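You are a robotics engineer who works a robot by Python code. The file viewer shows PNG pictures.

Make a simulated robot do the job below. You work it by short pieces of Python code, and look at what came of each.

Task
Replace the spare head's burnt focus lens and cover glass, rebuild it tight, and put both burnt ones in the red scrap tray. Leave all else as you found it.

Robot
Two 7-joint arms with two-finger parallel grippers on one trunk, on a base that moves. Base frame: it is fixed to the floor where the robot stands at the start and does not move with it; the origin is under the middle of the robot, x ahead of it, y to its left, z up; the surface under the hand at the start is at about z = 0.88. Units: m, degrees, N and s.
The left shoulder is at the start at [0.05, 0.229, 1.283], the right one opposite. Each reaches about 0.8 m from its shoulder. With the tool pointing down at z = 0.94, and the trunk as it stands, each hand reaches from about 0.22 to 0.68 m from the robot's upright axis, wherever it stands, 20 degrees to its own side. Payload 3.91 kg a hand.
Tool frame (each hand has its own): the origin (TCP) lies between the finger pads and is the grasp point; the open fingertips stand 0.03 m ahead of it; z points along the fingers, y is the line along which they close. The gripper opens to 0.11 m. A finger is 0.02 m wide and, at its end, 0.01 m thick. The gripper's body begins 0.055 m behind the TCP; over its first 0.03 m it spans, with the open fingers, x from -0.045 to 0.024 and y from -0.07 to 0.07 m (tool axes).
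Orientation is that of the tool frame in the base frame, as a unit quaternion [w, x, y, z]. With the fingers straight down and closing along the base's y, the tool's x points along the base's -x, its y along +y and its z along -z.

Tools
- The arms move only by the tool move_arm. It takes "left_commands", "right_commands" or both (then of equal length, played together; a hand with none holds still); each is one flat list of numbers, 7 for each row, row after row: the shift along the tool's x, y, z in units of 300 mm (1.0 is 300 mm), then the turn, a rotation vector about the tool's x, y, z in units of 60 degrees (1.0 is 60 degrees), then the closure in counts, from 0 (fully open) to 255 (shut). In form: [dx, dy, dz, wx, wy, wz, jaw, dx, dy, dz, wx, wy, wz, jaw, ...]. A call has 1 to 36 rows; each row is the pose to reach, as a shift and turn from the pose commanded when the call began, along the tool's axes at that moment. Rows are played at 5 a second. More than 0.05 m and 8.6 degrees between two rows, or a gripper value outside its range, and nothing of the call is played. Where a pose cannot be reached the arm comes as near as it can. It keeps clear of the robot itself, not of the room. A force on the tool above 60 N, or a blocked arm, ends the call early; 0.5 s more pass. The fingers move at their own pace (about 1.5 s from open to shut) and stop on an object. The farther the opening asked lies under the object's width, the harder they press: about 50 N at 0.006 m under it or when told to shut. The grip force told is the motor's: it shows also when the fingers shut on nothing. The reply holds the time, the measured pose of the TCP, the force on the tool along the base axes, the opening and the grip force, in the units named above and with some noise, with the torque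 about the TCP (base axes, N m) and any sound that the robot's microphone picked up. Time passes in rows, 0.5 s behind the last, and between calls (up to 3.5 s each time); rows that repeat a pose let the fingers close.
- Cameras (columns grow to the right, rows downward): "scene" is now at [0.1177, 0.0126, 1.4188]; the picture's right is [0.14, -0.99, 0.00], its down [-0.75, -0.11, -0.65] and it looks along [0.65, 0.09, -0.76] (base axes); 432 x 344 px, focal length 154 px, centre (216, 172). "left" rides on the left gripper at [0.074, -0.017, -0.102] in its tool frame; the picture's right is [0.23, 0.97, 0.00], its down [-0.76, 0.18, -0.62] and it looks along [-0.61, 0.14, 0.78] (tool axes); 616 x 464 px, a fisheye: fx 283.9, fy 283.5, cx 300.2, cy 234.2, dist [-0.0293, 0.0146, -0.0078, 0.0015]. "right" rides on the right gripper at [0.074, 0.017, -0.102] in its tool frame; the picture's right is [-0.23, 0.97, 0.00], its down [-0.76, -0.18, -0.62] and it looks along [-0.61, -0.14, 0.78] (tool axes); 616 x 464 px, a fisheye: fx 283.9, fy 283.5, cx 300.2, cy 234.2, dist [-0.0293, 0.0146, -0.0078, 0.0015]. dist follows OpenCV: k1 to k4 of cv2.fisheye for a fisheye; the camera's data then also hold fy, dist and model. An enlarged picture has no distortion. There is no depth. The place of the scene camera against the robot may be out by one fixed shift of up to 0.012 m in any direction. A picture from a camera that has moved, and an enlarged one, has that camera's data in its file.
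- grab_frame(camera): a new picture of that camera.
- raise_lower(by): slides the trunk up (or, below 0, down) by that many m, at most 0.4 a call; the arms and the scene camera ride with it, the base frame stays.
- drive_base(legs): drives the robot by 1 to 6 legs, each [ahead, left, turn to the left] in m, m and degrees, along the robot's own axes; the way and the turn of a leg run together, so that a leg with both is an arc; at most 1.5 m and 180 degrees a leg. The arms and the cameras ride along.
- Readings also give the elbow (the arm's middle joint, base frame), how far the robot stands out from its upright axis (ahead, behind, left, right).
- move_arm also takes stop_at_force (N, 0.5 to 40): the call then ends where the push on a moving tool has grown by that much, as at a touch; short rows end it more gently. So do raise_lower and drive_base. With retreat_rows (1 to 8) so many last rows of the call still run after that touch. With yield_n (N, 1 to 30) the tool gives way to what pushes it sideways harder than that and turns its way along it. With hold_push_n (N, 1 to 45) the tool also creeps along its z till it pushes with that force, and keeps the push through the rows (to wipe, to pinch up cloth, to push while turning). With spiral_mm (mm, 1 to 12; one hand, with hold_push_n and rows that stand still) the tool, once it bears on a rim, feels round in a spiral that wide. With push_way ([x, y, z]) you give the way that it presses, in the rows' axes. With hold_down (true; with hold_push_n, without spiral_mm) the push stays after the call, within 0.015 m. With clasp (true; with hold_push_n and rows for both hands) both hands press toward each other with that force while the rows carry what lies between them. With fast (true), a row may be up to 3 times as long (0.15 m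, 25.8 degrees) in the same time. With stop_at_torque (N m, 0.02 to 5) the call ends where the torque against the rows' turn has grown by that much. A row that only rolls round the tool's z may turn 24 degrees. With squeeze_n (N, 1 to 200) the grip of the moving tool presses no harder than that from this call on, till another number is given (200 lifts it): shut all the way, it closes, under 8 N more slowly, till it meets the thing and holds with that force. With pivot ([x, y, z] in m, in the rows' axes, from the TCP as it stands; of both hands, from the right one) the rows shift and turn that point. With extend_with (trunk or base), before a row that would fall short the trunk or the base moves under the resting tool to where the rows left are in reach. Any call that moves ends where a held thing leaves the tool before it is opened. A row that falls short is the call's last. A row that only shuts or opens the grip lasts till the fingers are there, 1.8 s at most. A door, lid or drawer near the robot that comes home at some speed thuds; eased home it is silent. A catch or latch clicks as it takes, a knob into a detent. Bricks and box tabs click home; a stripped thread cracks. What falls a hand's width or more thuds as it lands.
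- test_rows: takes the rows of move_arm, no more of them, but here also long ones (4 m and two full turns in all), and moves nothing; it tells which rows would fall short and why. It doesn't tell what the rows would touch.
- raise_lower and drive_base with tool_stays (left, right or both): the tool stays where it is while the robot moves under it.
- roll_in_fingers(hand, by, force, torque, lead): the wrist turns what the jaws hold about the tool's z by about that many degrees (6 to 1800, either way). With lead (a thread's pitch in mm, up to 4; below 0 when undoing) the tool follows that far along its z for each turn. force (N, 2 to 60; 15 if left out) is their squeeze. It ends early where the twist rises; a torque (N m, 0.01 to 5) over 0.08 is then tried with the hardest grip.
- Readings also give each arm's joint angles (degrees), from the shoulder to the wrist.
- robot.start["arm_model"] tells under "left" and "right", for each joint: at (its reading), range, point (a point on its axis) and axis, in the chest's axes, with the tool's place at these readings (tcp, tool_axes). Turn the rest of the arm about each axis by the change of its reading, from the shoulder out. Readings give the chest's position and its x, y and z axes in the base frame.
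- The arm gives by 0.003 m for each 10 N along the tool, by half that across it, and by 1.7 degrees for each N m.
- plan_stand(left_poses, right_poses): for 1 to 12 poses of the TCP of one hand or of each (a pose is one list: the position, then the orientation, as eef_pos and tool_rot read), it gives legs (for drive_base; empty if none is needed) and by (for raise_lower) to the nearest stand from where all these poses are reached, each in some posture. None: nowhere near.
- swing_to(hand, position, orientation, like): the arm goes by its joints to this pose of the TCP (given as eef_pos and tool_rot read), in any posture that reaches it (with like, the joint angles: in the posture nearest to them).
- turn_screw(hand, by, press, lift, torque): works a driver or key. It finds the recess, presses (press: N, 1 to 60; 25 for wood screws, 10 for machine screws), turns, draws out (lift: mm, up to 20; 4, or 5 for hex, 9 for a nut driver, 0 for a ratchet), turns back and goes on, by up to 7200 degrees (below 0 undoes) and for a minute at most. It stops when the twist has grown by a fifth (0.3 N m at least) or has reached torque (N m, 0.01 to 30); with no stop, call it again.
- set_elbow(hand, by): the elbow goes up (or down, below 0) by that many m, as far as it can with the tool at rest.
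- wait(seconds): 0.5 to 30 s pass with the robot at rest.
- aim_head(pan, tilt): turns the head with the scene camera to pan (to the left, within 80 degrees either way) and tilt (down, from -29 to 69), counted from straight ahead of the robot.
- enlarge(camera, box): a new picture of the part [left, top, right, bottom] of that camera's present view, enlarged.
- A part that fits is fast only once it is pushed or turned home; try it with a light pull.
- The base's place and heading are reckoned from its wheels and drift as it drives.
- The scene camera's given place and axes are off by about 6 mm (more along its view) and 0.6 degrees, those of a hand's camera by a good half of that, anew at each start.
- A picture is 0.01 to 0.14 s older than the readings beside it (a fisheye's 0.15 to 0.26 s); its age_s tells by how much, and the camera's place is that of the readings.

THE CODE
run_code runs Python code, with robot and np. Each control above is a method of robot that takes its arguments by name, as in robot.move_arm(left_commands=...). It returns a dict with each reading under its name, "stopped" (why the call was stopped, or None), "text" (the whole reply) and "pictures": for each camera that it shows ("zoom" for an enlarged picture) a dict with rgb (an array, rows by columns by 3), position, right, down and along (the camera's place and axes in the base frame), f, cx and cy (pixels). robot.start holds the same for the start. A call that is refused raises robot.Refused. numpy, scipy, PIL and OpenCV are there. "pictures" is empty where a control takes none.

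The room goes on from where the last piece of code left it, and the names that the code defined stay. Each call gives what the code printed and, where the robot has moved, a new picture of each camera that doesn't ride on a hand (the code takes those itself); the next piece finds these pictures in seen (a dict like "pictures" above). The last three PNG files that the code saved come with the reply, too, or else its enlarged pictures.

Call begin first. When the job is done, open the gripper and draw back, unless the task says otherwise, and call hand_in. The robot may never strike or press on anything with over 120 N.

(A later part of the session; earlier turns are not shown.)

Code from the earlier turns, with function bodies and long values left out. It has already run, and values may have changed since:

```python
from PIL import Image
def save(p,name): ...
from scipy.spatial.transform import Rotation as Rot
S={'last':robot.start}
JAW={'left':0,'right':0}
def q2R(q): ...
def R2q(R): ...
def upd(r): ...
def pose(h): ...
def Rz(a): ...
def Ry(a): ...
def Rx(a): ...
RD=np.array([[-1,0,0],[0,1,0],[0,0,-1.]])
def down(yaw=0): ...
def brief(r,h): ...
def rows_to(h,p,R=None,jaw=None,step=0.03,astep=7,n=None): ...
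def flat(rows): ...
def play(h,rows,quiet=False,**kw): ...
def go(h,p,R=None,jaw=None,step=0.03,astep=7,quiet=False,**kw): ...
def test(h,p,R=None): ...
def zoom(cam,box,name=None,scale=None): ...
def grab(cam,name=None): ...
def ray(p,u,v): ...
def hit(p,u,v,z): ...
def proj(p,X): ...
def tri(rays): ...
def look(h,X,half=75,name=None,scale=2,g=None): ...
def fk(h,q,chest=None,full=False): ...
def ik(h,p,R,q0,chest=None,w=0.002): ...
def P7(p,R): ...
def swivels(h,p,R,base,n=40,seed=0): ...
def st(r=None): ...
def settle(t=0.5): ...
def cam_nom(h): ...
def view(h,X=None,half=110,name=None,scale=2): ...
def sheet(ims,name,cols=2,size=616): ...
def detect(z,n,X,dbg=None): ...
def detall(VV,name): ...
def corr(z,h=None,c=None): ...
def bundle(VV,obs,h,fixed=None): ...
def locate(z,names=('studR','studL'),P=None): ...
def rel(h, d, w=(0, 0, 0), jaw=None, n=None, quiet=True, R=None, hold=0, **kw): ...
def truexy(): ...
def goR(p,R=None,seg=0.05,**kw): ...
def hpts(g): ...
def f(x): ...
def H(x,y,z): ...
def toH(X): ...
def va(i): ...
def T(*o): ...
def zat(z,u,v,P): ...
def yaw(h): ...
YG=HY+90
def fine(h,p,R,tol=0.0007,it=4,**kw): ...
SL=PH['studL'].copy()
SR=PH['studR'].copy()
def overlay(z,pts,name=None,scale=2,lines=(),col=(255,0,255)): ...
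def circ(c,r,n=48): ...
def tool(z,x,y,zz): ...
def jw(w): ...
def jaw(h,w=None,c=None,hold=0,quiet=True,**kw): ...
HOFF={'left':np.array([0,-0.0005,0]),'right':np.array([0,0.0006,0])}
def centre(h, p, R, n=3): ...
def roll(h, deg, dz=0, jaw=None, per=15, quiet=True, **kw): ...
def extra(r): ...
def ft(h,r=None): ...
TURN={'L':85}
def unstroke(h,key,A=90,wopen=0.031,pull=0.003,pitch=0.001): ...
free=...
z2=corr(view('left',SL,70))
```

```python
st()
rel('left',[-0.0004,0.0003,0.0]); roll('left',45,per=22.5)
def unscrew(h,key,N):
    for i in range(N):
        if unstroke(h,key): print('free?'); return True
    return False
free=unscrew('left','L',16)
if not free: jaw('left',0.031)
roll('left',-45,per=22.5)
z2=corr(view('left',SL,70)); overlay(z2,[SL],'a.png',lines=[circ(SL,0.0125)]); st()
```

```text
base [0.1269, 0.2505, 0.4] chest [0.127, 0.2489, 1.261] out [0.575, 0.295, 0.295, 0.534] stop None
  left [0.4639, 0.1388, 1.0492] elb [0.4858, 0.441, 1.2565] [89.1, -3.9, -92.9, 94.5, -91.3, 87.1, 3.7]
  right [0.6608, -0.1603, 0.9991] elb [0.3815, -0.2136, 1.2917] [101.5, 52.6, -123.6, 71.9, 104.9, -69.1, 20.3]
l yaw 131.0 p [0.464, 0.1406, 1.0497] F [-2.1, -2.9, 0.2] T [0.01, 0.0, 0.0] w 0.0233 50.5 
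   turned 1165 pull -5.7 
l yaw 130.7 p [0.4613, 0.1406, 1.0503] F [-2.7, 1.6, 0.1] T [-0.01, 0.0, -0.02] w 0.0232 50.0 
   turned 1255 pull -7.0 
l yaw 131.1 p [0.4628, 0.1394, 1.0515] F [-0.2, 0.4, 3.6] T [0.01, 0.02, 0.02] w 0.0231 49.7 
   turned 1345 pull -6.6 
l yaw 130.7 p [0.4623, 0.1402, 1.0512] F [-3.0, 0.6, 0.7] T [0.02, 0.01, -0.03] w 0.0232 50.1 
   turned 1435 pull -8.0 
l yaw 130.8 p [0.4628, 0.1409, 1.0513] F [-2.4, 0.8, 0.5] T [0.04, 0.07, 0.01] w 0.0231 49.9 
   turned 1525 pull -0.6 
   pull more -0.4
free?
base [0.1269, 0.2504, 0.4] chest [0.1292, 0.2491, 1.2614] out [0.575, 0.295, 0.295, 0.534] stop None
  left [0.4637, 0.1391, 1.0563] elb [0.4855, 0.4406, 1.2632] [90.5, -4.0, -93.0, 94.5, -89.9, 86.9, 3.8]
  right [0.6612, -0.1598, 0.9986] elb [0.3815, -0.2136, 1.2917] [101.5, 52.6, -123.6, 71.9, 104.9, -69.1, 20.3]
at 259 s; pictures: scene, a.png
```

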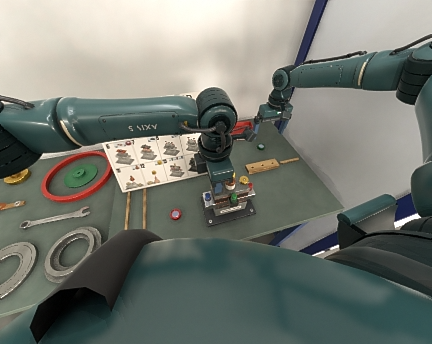

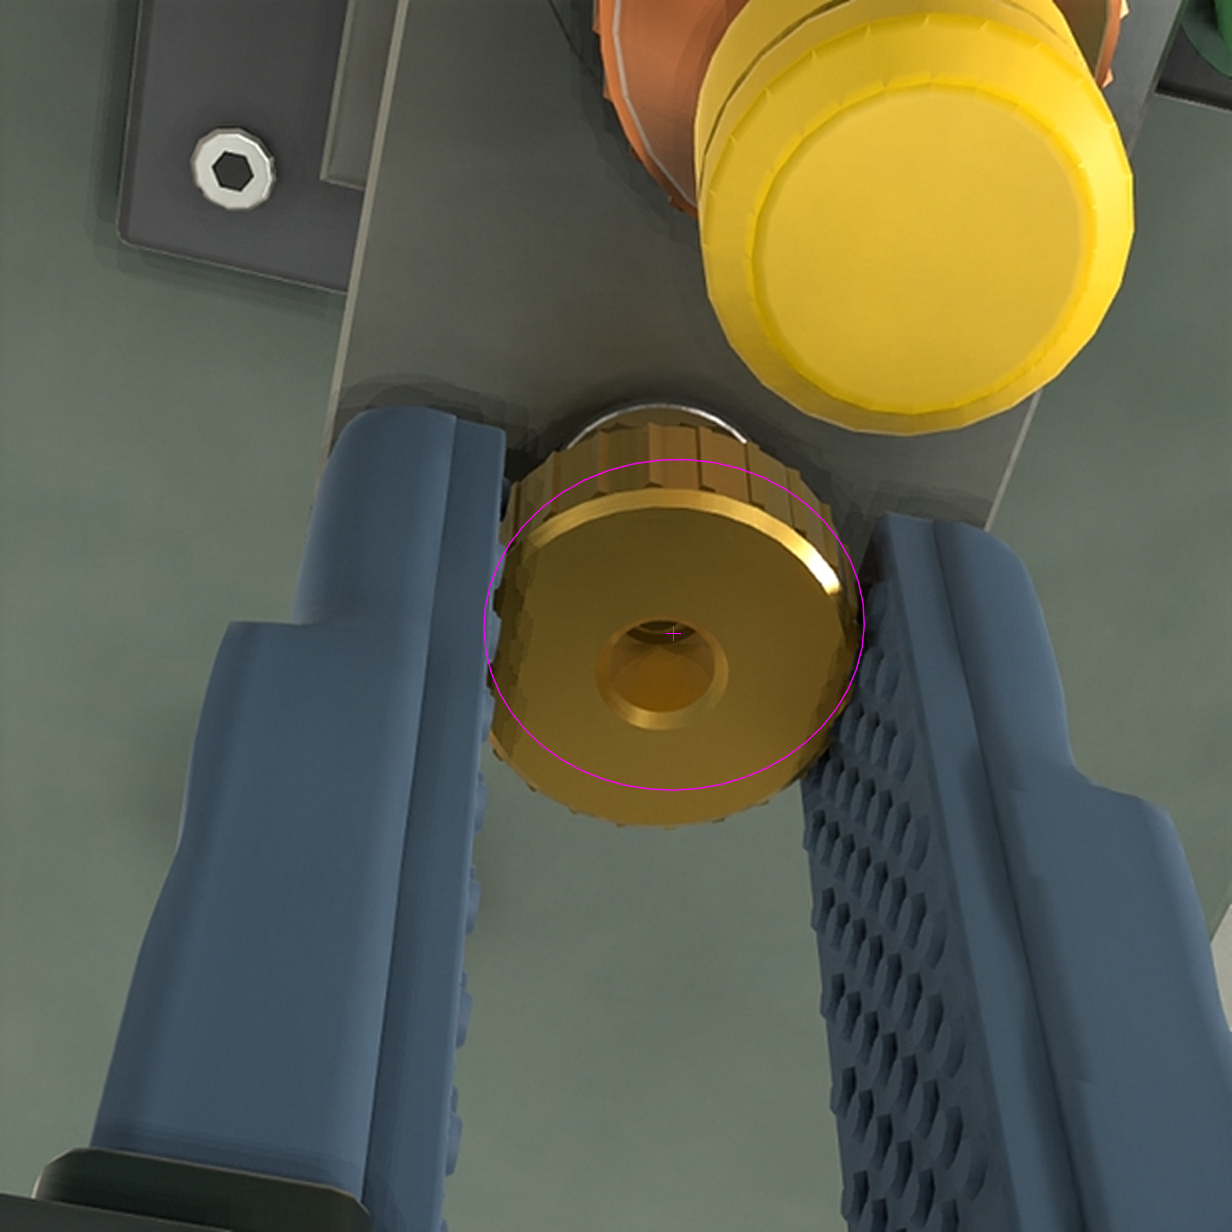

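```python
r=rel('left',[0,0,0.015],n=5,stop_at_force=8); ft('left')
if not r['stopped']:
    rel('left',[0,0,0.04])
    z=corr(view('left',H(0,0.042,1.012),70)); overlay(z,[SL],'a.png',lines=[circ(SL,0.003)])
    go('left',[0.44,0.27,1.11],down(40),quiet=True)
    go('left',[0.405,0.33,1.0],down(0),quiet=True); st()
    grab('left','b.png')
```

```text
l yaw 85.7 p [0.4646, 0.1419, 1.0725] F [-0.7, -0.6, -0.4] T [0.0, -0.02, -0.01] w 0.0231 49.8 
base [0.1269, 0.2505, 0.4] chest [0.1283, 0.2496, 1.2602] out [0.575, 0.295, 0.434, 0.534] stop None
  left [0.4044, 0.3283, 0.9999] elb [0.449, 0.6236, 1.2114] [81.0, 31.6, -97.4, 132.6, -103.6, 86.1, -78.2]
  right [0.6612, -0.1598, 0.9986] elb [0.3795, -0.2128, 1.2882] [101.6, 52.7, -123.6, 72.0, 104.9, -69.2, 20.3]
at 266 s; pictures: scene, a.png, b.png
```

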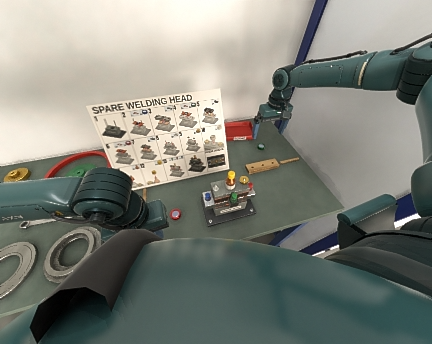

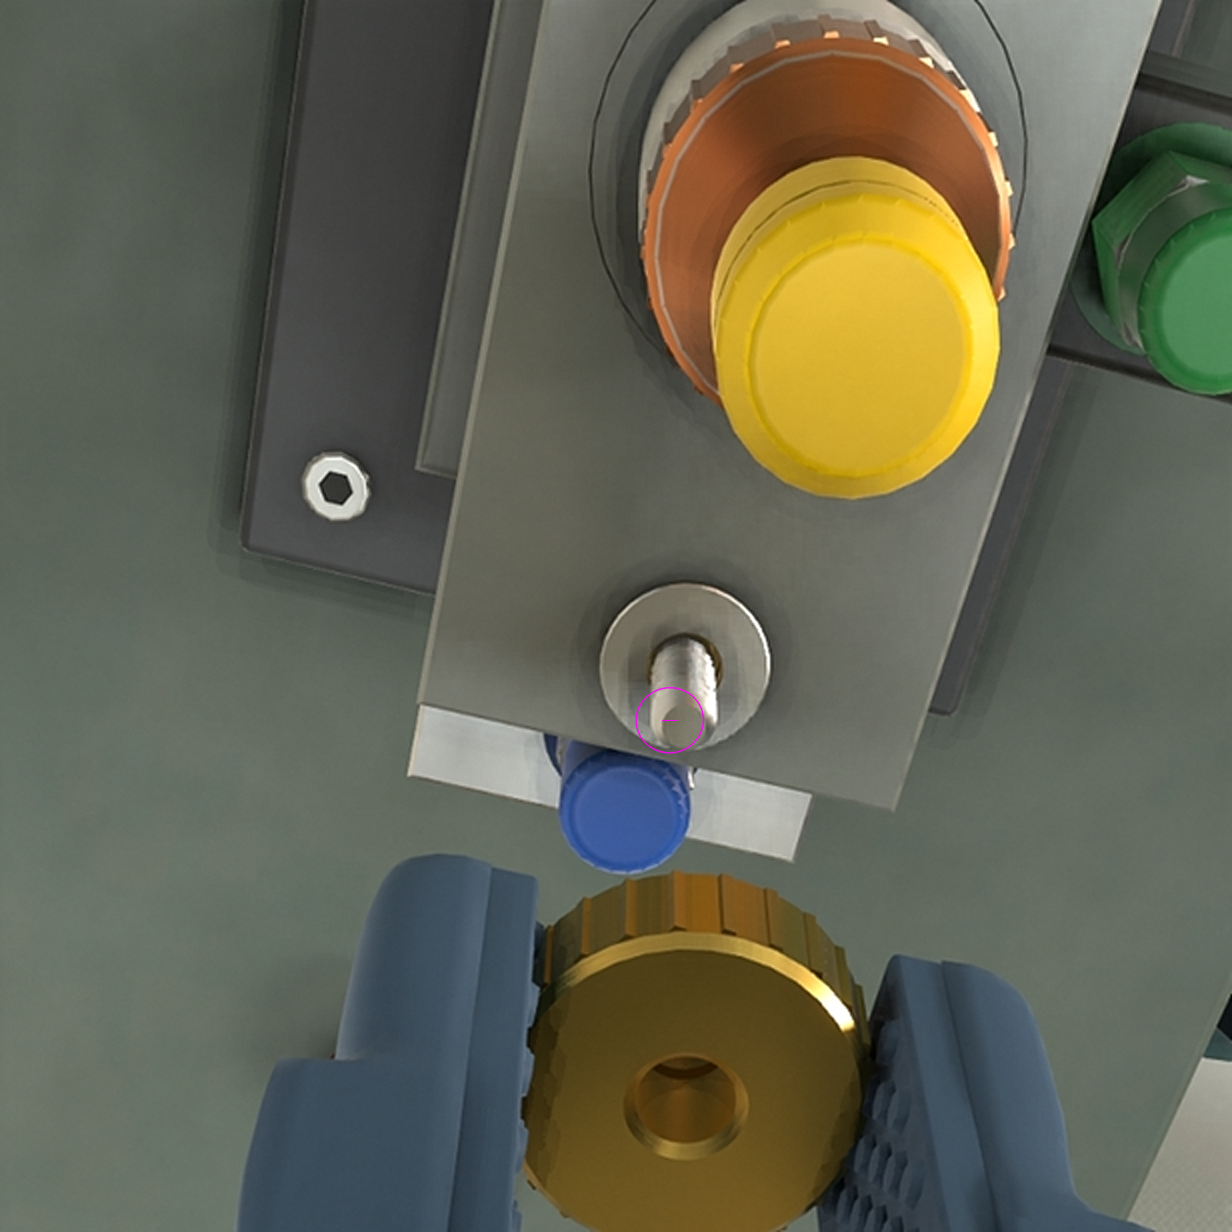

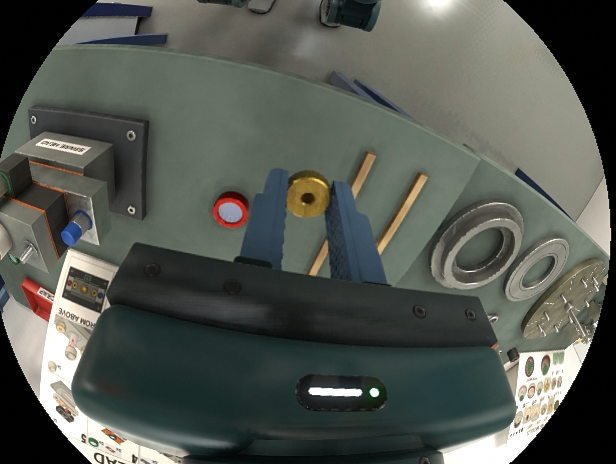

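```python
g=corr(grab('left'),'left')
for u,v in [(371,154),(316,272),(423,175),(380,252)]: print('rail',hit(g,u,v,0.888))
def setdown(h,p,R,zc,above=0.010,over=0.006,force=3):
    go(h,[p[0],p[1],zc+above],R,quiet=True,step=0.02)
    L=above+over; r=rel(h,[0,0,-L],n=int(L/0.0012),stop_at_force=force); ft(h); return r
r=setdown('left',[0.41,0.32],down(0),0.915)
```

```text
rail [0.4023 0.3844 0.888 ]
rail [0.5479 0.3757 0.888 ]
rail [0.4069 0.4389 0.888 ]
rail [0.5035 0.4347 0.888 ]
l yaw -0.0 p [0.4106, 0.3204, 0.9135] F [-0.4, -0.1, 0.2] T [-0.01, 0.0, 0.03] w 0.0231 50.3 stopped in row 12 (left hand): the force on the tool changed by as much as was asked; the commanded pose now lies on the row's line, as far along as the tool got
at 270 s; pictures: scene
```

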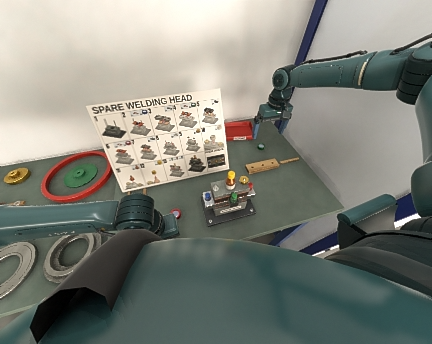

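```python
NUT={'L':pose('left')[0].copy()}
jaw('left',0.036); rel('left',[0,0,0.04],n=4)
z1=corr(view('left',np.r_[NUT['L'][:2],0.893],70))
go('left',[0.42,0.28,1.11],down(20),quiet=True)
go('left',[SR[0],SR[1]+0.05,1.13],down(YG),quiet=True)
go('left',[SR[0],SR[1],1.125],down(YG),quiet=True); jaw('left',0.035)
centre('left',np.r_[SR[:2],1.068]+HOFF['left'],down(YG)); st()
z2=corr(view('left',SR,80))
sheet([overlay(z1,[np.r_[NUT['L'][:2],0.893]]),overlay(z2,[SR,np.r_[z2['tp'][:2],SR[2]]],lines=[circ(SR,0.0125)])],'a.png',2,800)
```

```text
centre err [-0.5686 -1.3954  2.7   ] [-0.3338 -0.2297  0.2087] sd [0.192  0.3775 0.781 ]
base [0.1269, 0.2505, 0.4] chest [0.1283, 0.2497, 1.2602] out [0.575, 0.295, 0.295, 0.534] stop None
  left [0.4572, 0.0567, 1.0687] elb [0.4612, 0.3602, 1.2636] [90.9, -19.5, -91.0, 76.1, -89.2, 88.7, 0.7]
  right [0.6612, -0.1597, 0.9986] elb [0.3795, -0.2128, 1.2882] [101.6, 52.6, -123.6, 72.0, 104.9, -69.2, 20.3]
at 281 s; pictures: scene, a.png
```

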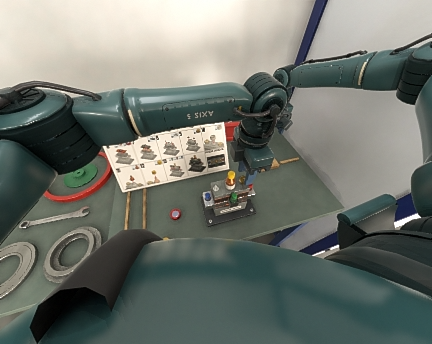

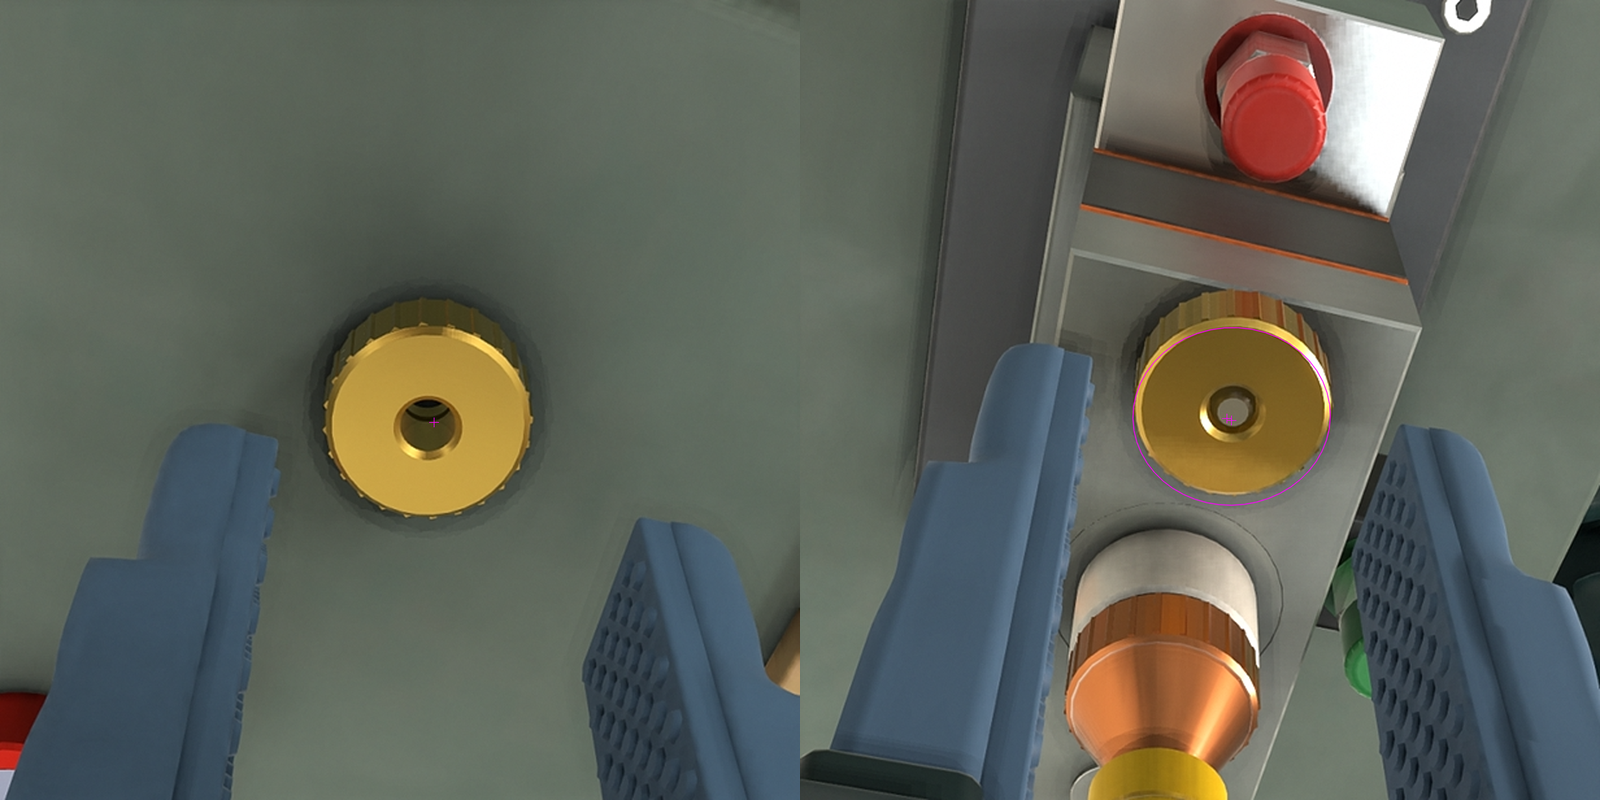

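```python
r=rel('left',[-0.0003,-0.0004,1.0475-1.068],n=6,stop_at_force=5); ft('left')
jaw('left',0.031); r=roll('left',-45,per=9); ft('left')
jaw('left',c=255); ft('left')
for i in range(5):
    r=roll('left',3,per=3); ft('left')
roll('left',75,per=15); ft('left'); TURN['R']=90
free=unscrew('left','R',3)
```

```text
l yaw 85.5 p [0.4561, 0.0575, 1.0492] F [0.9, 0.3, 0.2] T [0.02, -0.05, 0.01] w 0.0354 0.1 
l yaw 40.1 p [0.4571, 0.0571, 1.0496] F [0.0, 0.4, -0.2] T [-0.01, 0.02, 0.02] w 0.0311 0.1 
l yaw 40.1 p [0.4569, 0.057, 1.0497] F [0.1, -0.9, 0.5] T [-0.02, -0.01, -0.03] w 0.0229 49.6 
l yaw 42.9 p [0.4569, 0.0571, 1.0497] F [0.7, -1.3, 0.6] T [-0.01, -0.01, -0.09] w 0.0229 49.8 
l yaw 45.9 p [0.4569, 0.0571, 1.0497] F [0.6, 0.4, 0.7] T [0.01, 0.02, -0.02] w 0.0229 49.7 
l yaw 49.1 p [0.4568, 0.0571, 1.0497] F [-0.2, 0.4, -0.5] T [0.05, -0.02, -0.1] w 0.0229 50.0 
l yaw 52.1 p [0.4568, 0.0572, 1.0497] F [-0.2, 1.0, -0.6] T [-0.02, -0.02, -0.06] w 0.0229 49.9 
l yaw 55.0 p [0.4568, 0.0572, 1.0497] F [-0.5, -0.3, -0.9] T [-0.03, 0.01, -0.04] w 0.0229 50.0 
l yaw 130.4 p [0.4558, 0.0565, 1.0473] F [-1.9, 2.3, -0.6] T [0.04, -0.03, -0.08] w 0.0229 50.0 
l yaw 130.3 p [0.457, 0.0568, 1.0483] F [-3.3, 4.1, 0.4] T [0.03, -0.03, -0.02] w 0.0233 50.3 
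   turned 180 pull -6.9 
l yaw 130.2 p [0.4567, 0.0567, 1.049] F [-2.0, 1.1, -0.2] T [-0.04, -0.03, -0.01] w 0.0233 49.9 
   turned 270 pull -7.3 
l yaw 130.5 p [0.4553, 0.0567, 1.0494] F [-2.1, -1.7, 0.5] T [0.04, 0.02, -0.03] w 0.0232 49.7 
   turned 360 pull -6.1
at 304 s; pictures: scene
```

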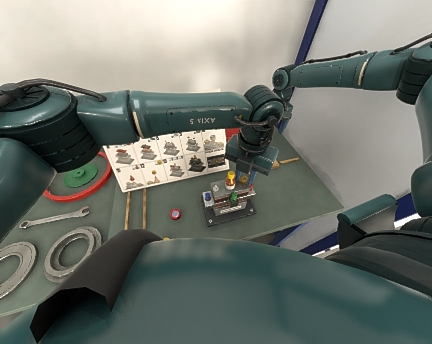

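```python
free=unscrew('left','R',15); print(free)
```

```text
l yaw 130.2 p [0.4556, 0.056, 1.0483] F [-2.2, 1.0, 0.7] T [-0.01, -0.05, -0.04] w 0.023 49.5 
   turned 450 pull -7.7 
l yaw 130.3 p [0.4562, 0.0563, 1.0491] F [0.0, 0.0, -0.3] T [-0.02, 0.01, -0.06] w 0.0228 50.6 
   turned 540 pull -8.4 
l yaw 130.3 p [0.4563, 0.0561, 1.0496] F [-0.2, -0.1, 0.2] T [-0.03, 0.03, -0.02] w 0.0231 49.9 
   turned 630 pull -8.4 
l yaw 130.2 p [0.4565, 0.0566, 1.0509] F [-2.1, 1.7, 0.7] T [-0.03, -0.02, -0.03] w 0.0231 50.4 
   turned 720 pull -5.0 
l yaw 130.4 p [0.4557, 0.0571, 1.0489] F [-3.4, 1.7, -0.2] T [0.01, -0.02, -0.01] w 0.0233 49.8 
   turned 810 pull -8.1 
l yaw 130.1 p [0.456, 0.0569, 1.0497] F [-1.9, 1.9, -0.1] T [0.02, 0.19, 0.0] w 0.0228 49.9 
   turned 900 pull -8.3 
l yaw 130.2 p [0.4567, 0.0561, 1.0503] F [-3.4, 1.8, -0.8] T [0.02, -0.06, 0.01] w 0.023 49.9 
   turned 990 pull -7.4 
l yaw 130.2 p [0.4576, 0.0563, 1.0505] F [-0.5, 0.3, 0.3] T [0.0, -0.02, 0.0] w 0.0233 50.0 
   turned 1080 pull -7.9 
l yaw 130.4 p [0.4554, 0.0561, 1.0503] F [-2.3, 1.7, 0.1] T [0.01, -0.01, -0.02] w 0.0232 49.9 
   turned 1170 pull -7.1 
l yaw 130.1 p [0.4555, 0.058, 1.0514] F [-2.1, 1.7, -0.1] T [-0.01, 0.01, -0.03] w 0.0232 50.3 
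   turned 1260 pull -7.6 
l yaw 130.6 p [0.4553, 0.058, 1.0505] F [-1.6, 1.0, 0.1] T [0.05, -0.03, 0.0] w 0.0231 50.2 
   turned 1350 pull -8.0 
l yaw 130.4 p [0.4563, 0.0578, 1.0515] F [-2.4, 1.4, -0.5] T [0.05, -0.04, -0.03] w 0.0233 50.0 
   turned 1440 pull -6.8 
l yaw 130.1 p [0.4559, 0.0573, 1.0505] F [-0.6, 0.2, -0.3] T [-0.03, 0.02, -0.02] w 0.0231 50.0 
   turned 1530 pull -0.6 
   pull more 0.7
free?
True
at 370 s; pictures: scene
```

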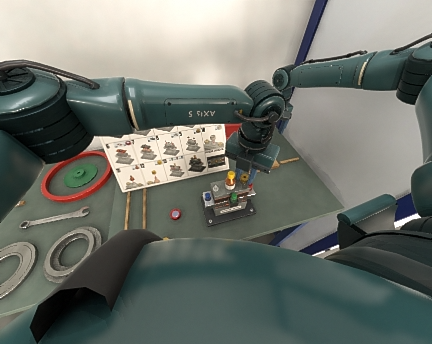

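```python
roll('left',-45,per=15)
r=rel('left',[0,0,0.015],n=5,stop_at_force=8); ft('left')
assert not r['stopped']
rel('left',[0,0,0.055])
z1=corr(view('left',H(0,0,1.012),120))
go('left',[0.43,0.25,1.125],down(30),quiet=True)
go('left',[0.41,0.268,1.02],down(0),quiet=True)
r=setdown('left',[0.41,0.268],down(0),0.9135)
assert r['stopped']
NUT['R']=pose('left')[0].copy()
jaw('left',0.034); rel('left',[0,0,0.05],n=4)
z2=corr(view('left',np.array([0.43,0.29,0.893]),130))
sheet([z1,z2],'a.png',2,800); print(NUT)
```

```text
l yaw 85.1 p [0.4565, 0.0553, 1.0721] F [-1.1, -0.3, -0.7] T [-0.02, -0.01, 0.02] w 0.0231 49.4 
l yaw -0.0 p [0.4116, 0.2634, 0.9155] F [-0.9, 1.4, 1.2] T [-0.03, 0.03, 0.02] w 0.0231 49.7 stopped in row 11 (left hand): the force on the tool changed by as much as was asked; the commanded pose now lies on the row's line, as far along as the tool got
{'L': array([0.4106, 0.3204, 0.9135]), 'R': array([0.4116, 0.2634, 0.9155])}
at 383 s; pictures: scene, a.png
```

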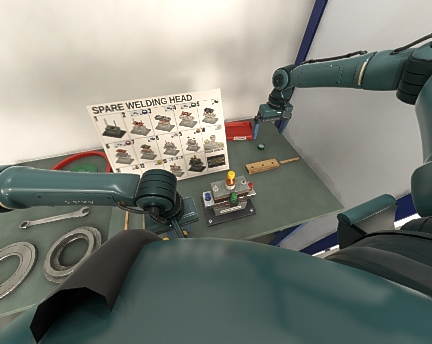

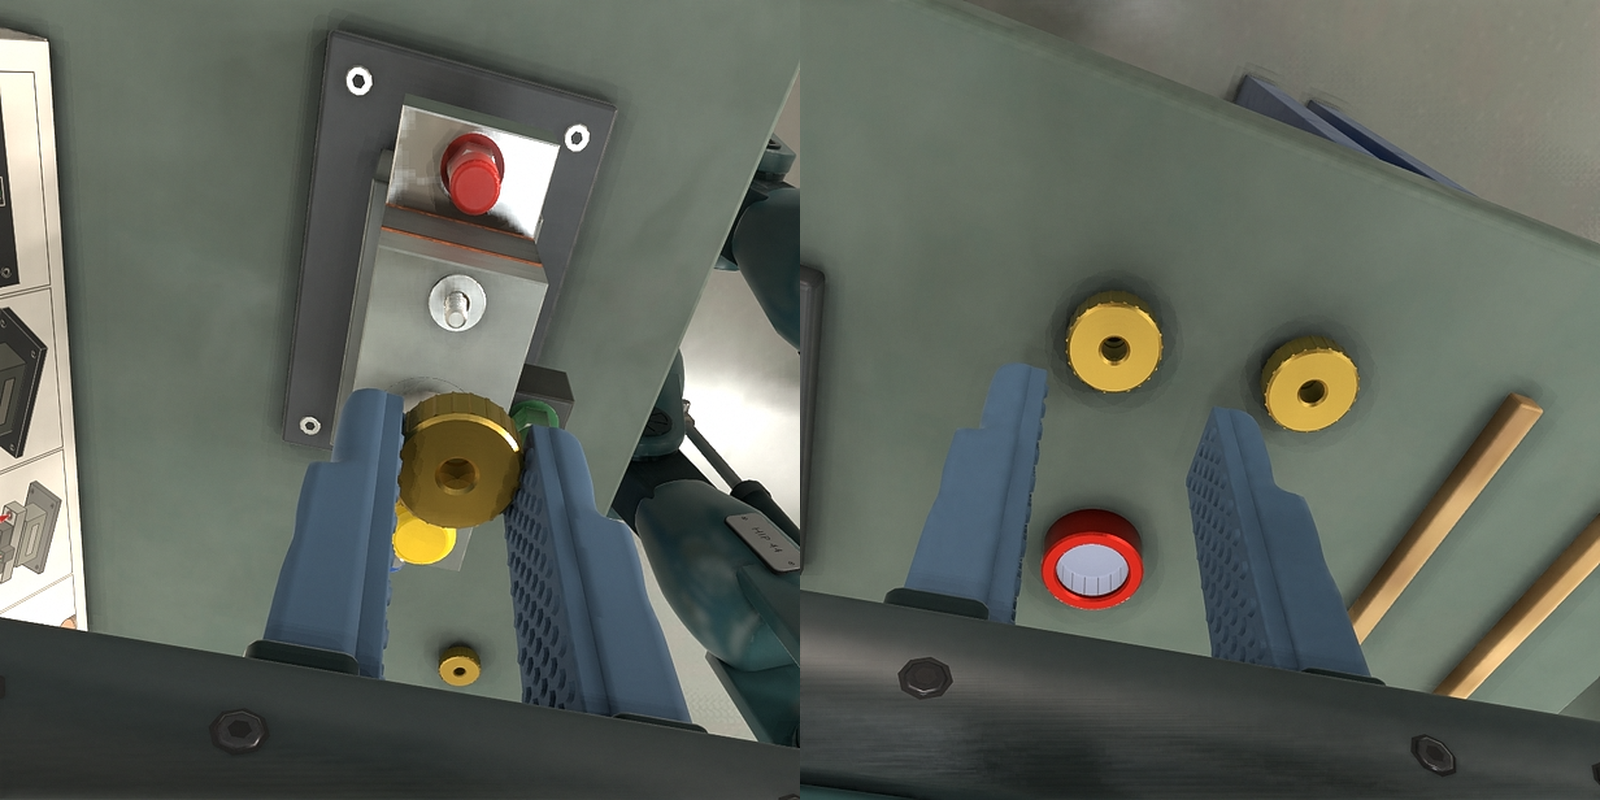

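```python
CMD={h:[pose(h)[0].copy(),pose(h)[1].copy()] for h in ['left','right']}
def play(h,rows,quiet=False,gain=0.25,**kw):
    r=upd(robot.move_arm(**{h+'_commands':flat(rows)},**kw))
    p0,R0=CMD[h]; L=np.array(rows[-1]); pm,Rm=pose(h)
    special=any(k in kw for k in ('yield_n','hold_push_n','pivot'))
    if r['stopped'] or 'out of reach' in r['text'] or special:
        CMD[h]=[pm.copy(),Rm.copy()]
    else:
        p=p0+R0@L[:3]*0.3; R=R0@Rot.from_rotvec(L[3:6]*60,degrees=True).as_matrix()
        moved=np.abs(L[:6]).max()>0
        F=np.array(r[h+'_ft_force'])
        if moved and np.linalg.norm(F)<6:
            p=p+gain*(pm-F*np.array([1.5e-4,1.5e-4,3e-4])-p); R=Rot.from_rotvec(gain*Rot.from_matrix(Rm@R.T).as_rotvec()).as_matrix()@R
        CMD[h]=[p,R]
    JAW[h]=rows[-1][6]
    if not quiet: brief(r,h)
    return r
def rows_to(h,p,R=None,jaw=None,step=0.03,astep=7,n=None):
    p0,R0=CMD[h]
    if R is None: R=R0
    d=R0.T@(np.array(p)-p0); w=Rot.from_matrix(R0.T@R).as_rotvec(degrees=True)
    if n is None: n=max(1,int(np.ceil(np.linalg.norm(d)/step)),int(np.ceil(np.linalg.norm(w)/astep)))
    j=JAW[h] if jaw is None else jaw
    return [list(d*(i/n)/0.3)+list(w*(i/n)/60)+[j] for i in range(1,n+1)]
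def rel(h,d,w=(0,0,0),jaw=None,n=None,quiet=True,hold=0,**kw):
    R0=CMD[h][1]
    dt=R0.T@np.array(d,float); wt=R0.T@np.array(w,float)
    if n is None: n=max(1,int(np.ceil(np.linalg.norm(dt)/0.02)),int(np.ceil(np.linalg.norm(wt)/7)))
    j=JAW[h] if jaw is None else jaw
    rows=[list(dt*i/n/0.3)+list(wt*i/n/60)+[j] for i in range(1,n+1)]
    return play(h,rows+[rows[-1]]*hold,quiet,**kw)
def mv(h,p,R=None,**kw):
    r=go(h,p,R,quiet=True,**kw)
    if r['stopped'] or 'out of reach' in r['text']: brief(r,h)
    return r
GY=0.023
mv('left',[0.43,0.26,1.12],down(30))
mv('left',H(0,0.08,1.125),down(YG)); jaw('left',0.060)
for zz in [1.12,1.10,1.08,1.06]:
    mv('left',H(0,GY,zz)+HOFF['left'],down(YG)); print((pose('left')[0]-H(0,GY,zz))*1000,yaw('left'))
def rect(z,a=0.0235,b=0.051): return [H(-a,-b,z),H(a,-b,z),H(a,b,z),H(-a,b,z),H(-a,-b,z)]
z=corr(view('left',H(0,0.0,1.012),170))
overlay(z,[SL,SR],'a.png',lines=[rect(1.0103)])
```

```text
[1.9417 0.8615 1.5   ] 85.38010536409973
[ 0.2417 -0.5385 -0.9   ] 85.37992478937548
[-0.6583  1.5615  0.6   ] 85.21807826041693
[ 2.3417 -1.9385  0.4   ] 85.21807826041693
at 391 s; pictures: scene, a.png
```

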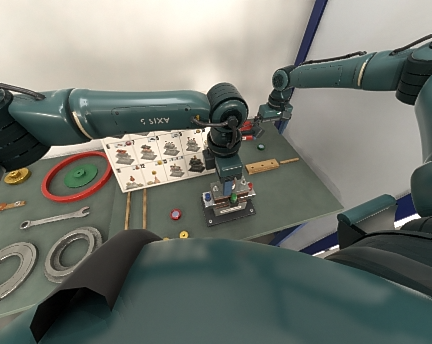

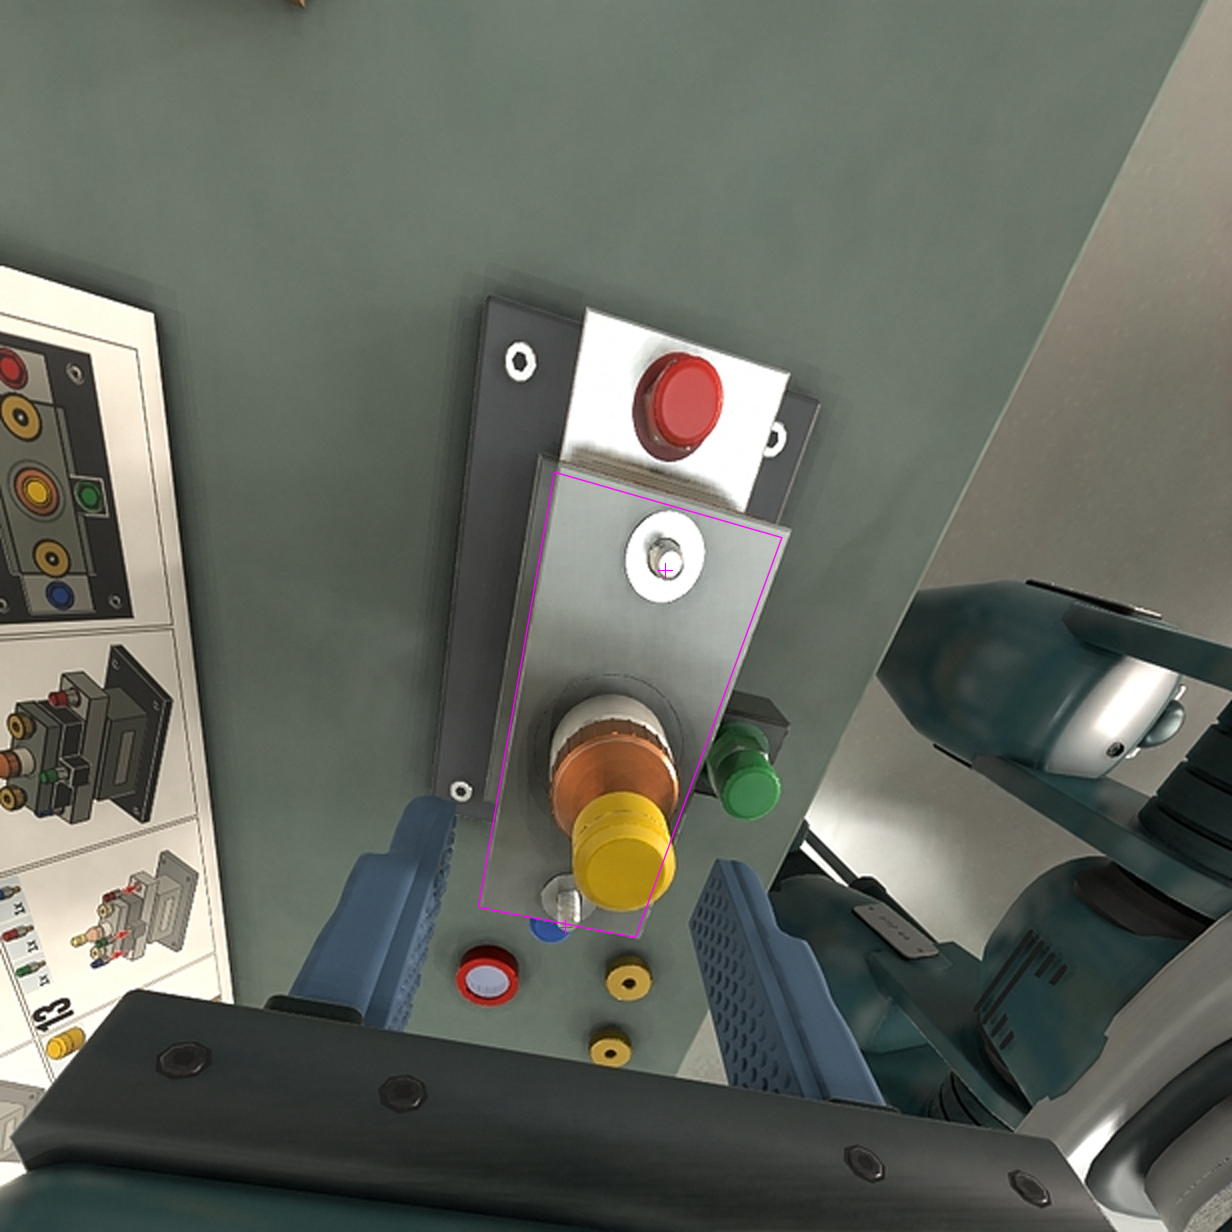

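```python
r=mv('left',H(0,GY,1.0305)+HOFF['left'],down(YG),step=0.005,stop_at_force=5); ft('left')
z1=corr(view('left',H(0,0.0,1.012),170))
jaw('left',c=255,hold=2); ft('left')
z2=corr(view('left',H(0,0.0,1.012),170))
s2=zoom('scene',[195,165,267,222])
sheet([z2,s2],'a.png',2,800)
```

```text
l yaw 85.2 p [0.4615, 0.1189, 1.0317] F [0.7, -0.1, -0.2] T [0.0, 0.02, 0.0] w 0.0604 0.0 
l yaw 85.2 p [0.4622, 0.1217, 1.0314] F [-0.1, 0.2, 0.1] T [-0.02, 0.02, 0.01] w 0.0479 49.9
at 395 s; pictures: scene, a.png
```

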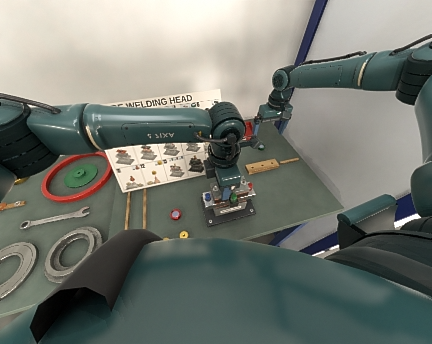

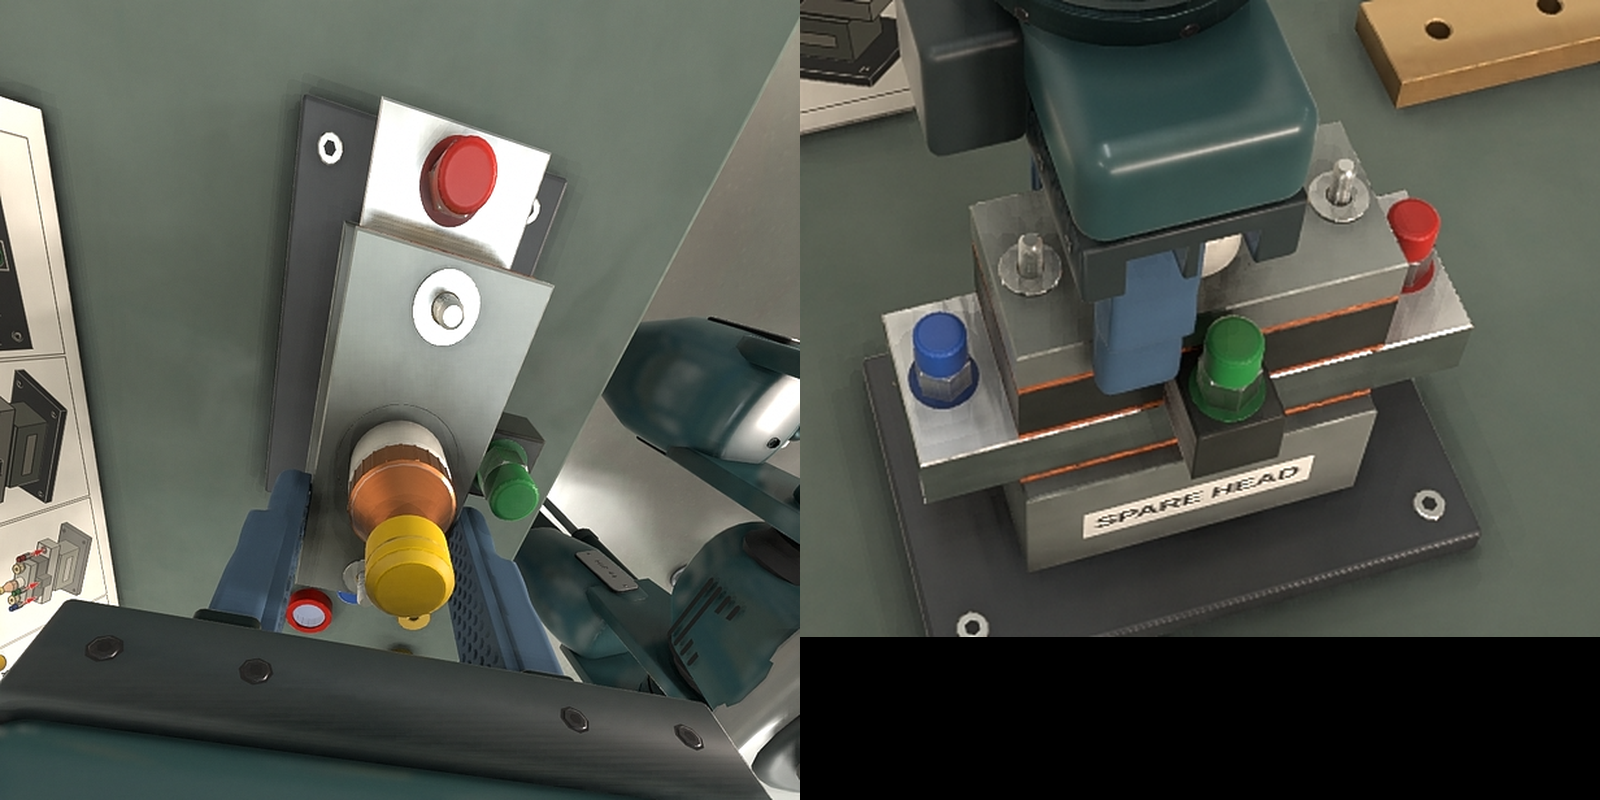

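```python
REF_TOP=dict(z=z2,cmd=[CMD['left'][0].copy(),CMD['left'][1].copy()],p=pose('left'))
def sz_(name=None,box=(195,165,267,222),scale=2.5): return zoom('scene',box,name,scale)
r=rel('left',[0,0,0.008],n=8,stop_at_force=15,gain=0,hold=2); ft('left')
sz_('a.png')
```

```text
l yaw 85.4 p [0.4627, 0.1213, 1.0371] F [1.1, 0.3, -3.6] T [0.09, -0.01, 0.01] w 0.0479 49.7
at 397 s; pictures: scene, a.png
```

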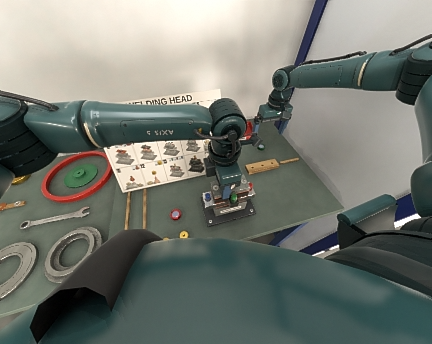

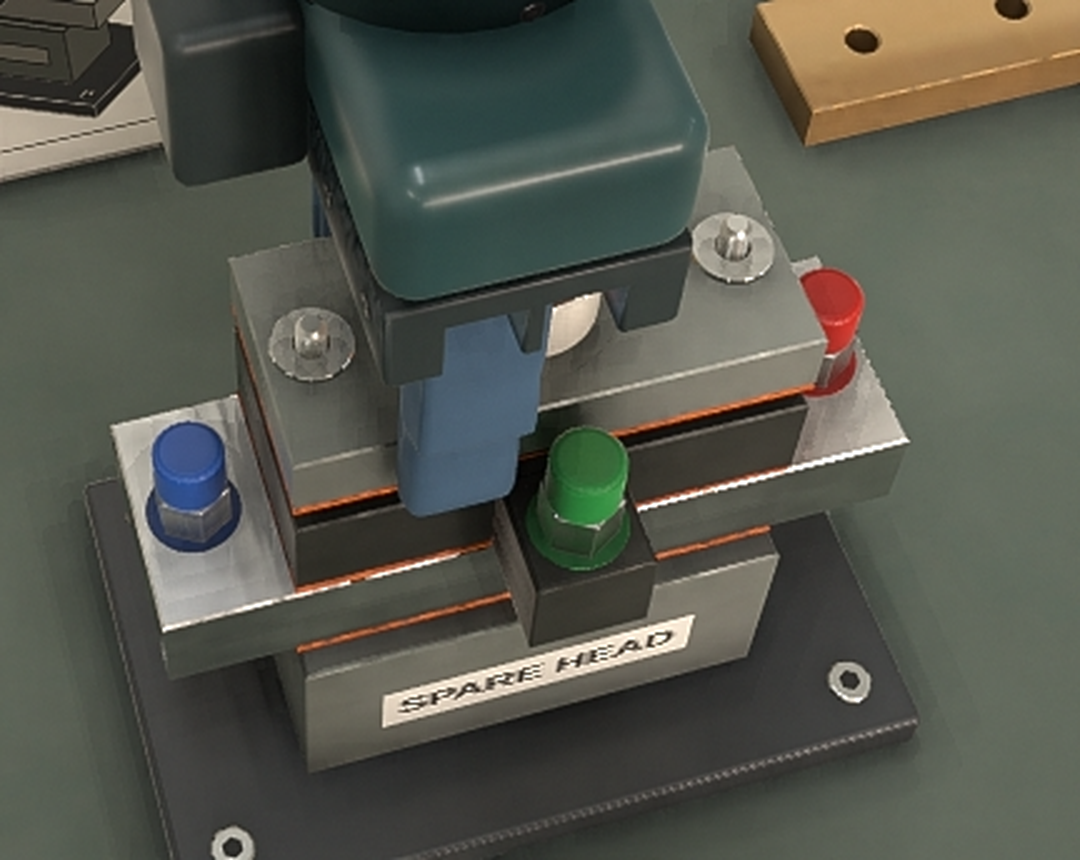

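```python
r=rel('left',[0,0,-0.008],n=8,gain=0,hold=2); ft('left')
jaw('left',0.056); rel('left',[0,0,0.0035],n=2,gain=0); ft('left')
a=sz_()
jaw('left',c=255,hold=2); ft('left')
z2=corr(view('left',H(0,0.0,1.012),170))
REF_TOP=dict(z=z2,cmd=[CMD['left'][0].copy(),CMD['left'][1].copy()],p=pose('left'))
r=rel('left',[0,0,0.008],n=8,stop_at_force=15,gain=0,hold=2); ft('left')
b=sz_()
sheet([a,b],'a.png',2,900)
```

```text
l yaw 85.4 p [0.462, 0.1205, 1.0319] F [0.6, 2.9, -0.5] T [0.02, -0.05, -0.01] w 0.0479 49.8 
l yaw 85.4 p [0.4614, 0.1196, 1.0338] F [-0.6, -0.2, -0.1] T [0.01, -0.01, 0.01] w 0.0555 0.0 
l yaw 85.5 p [0.4615, 0.1198, 1.0337] F [-0.1, 1.3, 0.0] T [-0.01, 0.0, -0.07] w 0.0479 50.0 
l yaw 85.7 p [0.4617, 0.1199, 1.0411] F [0.3, 0.2, -2.9] T [0.07, -0.01, -0.02] w 0.0479 50.1
at 404 s; pictures: scene, a.png
```

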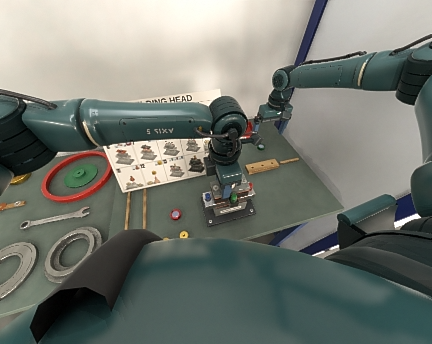

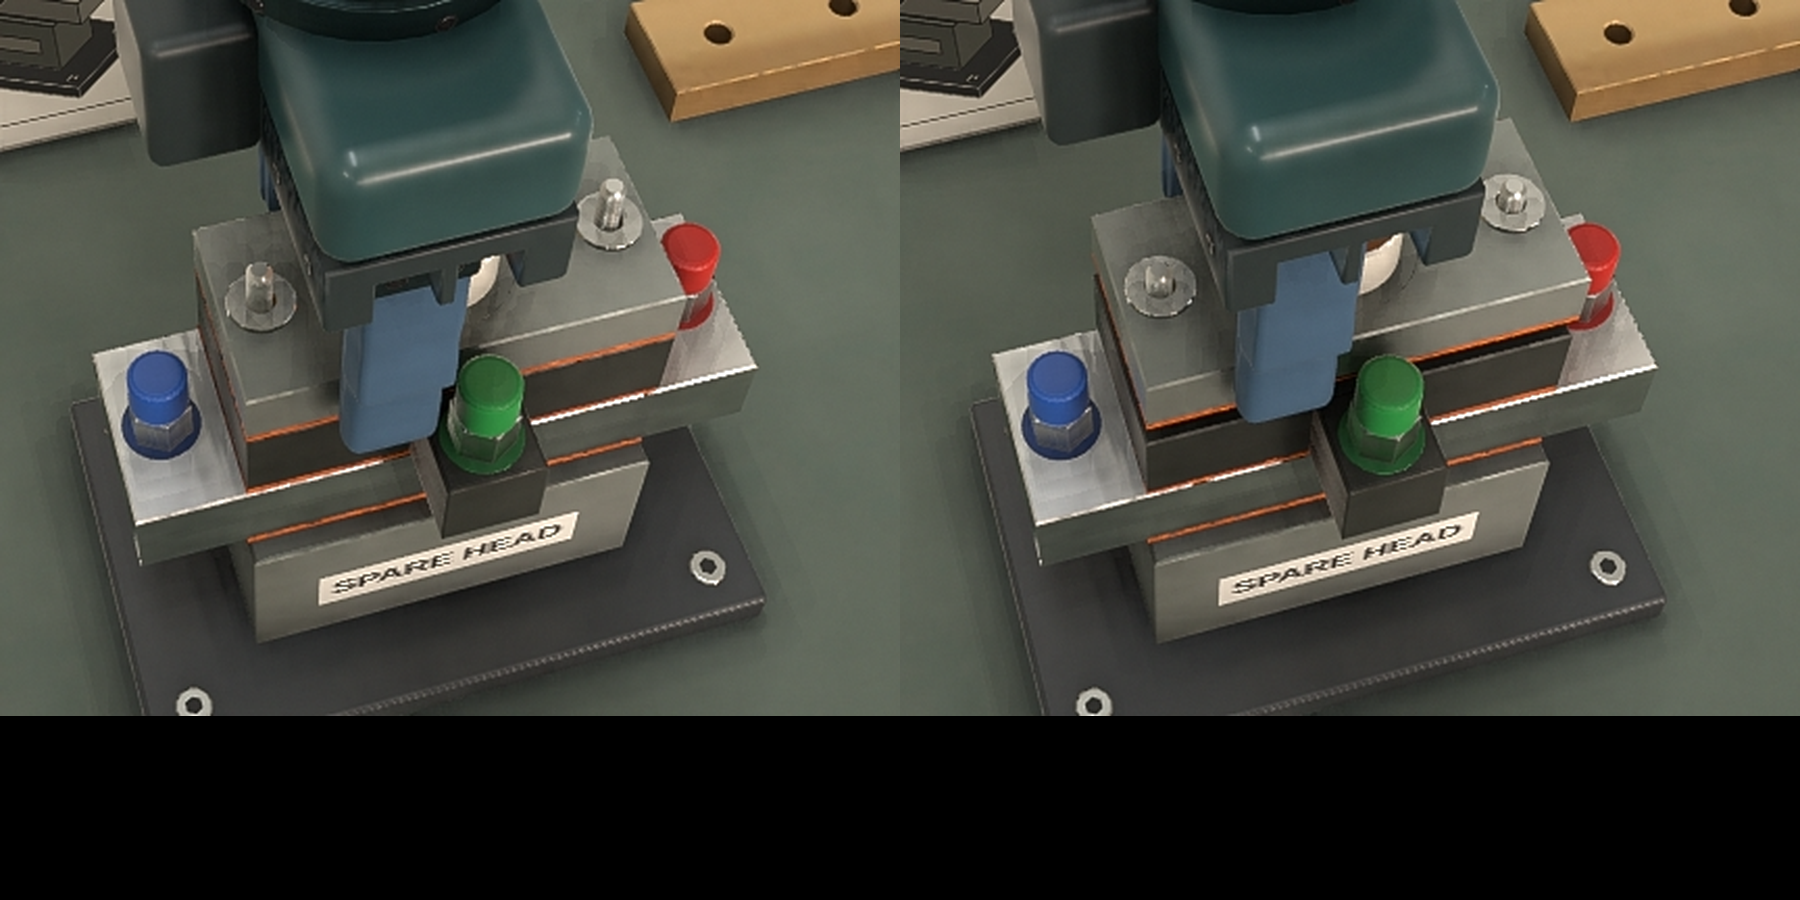

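```python
def goR(p,R=None,seg=0.05,aseg=30,**kw):
    p0,R0=CMD['right']; p0=p0.copy(); p=np.array(p,float); R=R0 if R is None else R
    w=Rot.from_matrix(R@R0.T).as_rotvec(); n=max(1,int(np.ceil(np.linalg.norm(p-p0)/seg)),int(np.ceil(np.degrees(np.linalg.norm(w))/aseg)))
    for i in range(1,n+1):
        r=go('right',p0+(p-p0)*i/n,Rot.from_rotvec(w*i/n).as_matrix()@R0,quiet=True,**kw)
        e=r['right_elbow']
        if r['stopped'] or e[1]<-0.262 or 'out of reach' in r['text']:
            brief(r,'right'); print('elbow',e); raise RuntimeError('halt')
    print('R at',r['right_eef_pos'],'elbow',e,r['right_joint angles']); return r
goR([0.63,-0.12,1.04],down(60))
goR([0.63,-0.11,1.04],down(135))
RS=Rz(135)@Ry(-45)@RD
goR([0.56,-0.04,1.02],RS)
ft('left')
z=view('right',H(0,0,1.0),75); Image.fromarray(z['rgb'][::-1,::-1]).resize((1232,1232),Image.LANCZOS).save('a.png')
```

```text
R at [0.6289, -0.1201, 1.0402] elbow [0.3615, -0.23, 1.3016] [106.9, 57.4, -119.4, 86.5, 100.2, -75.7, -33.9]
R at [0.631, -0.11, 1.0391] elbow [0.3633, -0.2254, 1.2965] [104.4, 56.8, -116.5, 86.9, 98.9, -76.4, -107.6]
R at [0.5589, -0.0402, 1.0187] elbow [0.3798, -0.2148, 1.252] [89.3, 53.6, -109.6, 74.5, 135.3, -92.1, -121.0]
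l yaw 85.7 p [0.4618, 0.1199, 1.041] F [0.0, 0.8, -2.2] T [0.08, 0.03, 0.0] w 0.0479 50.1
at 415 s; pictures: scene, a.png
```

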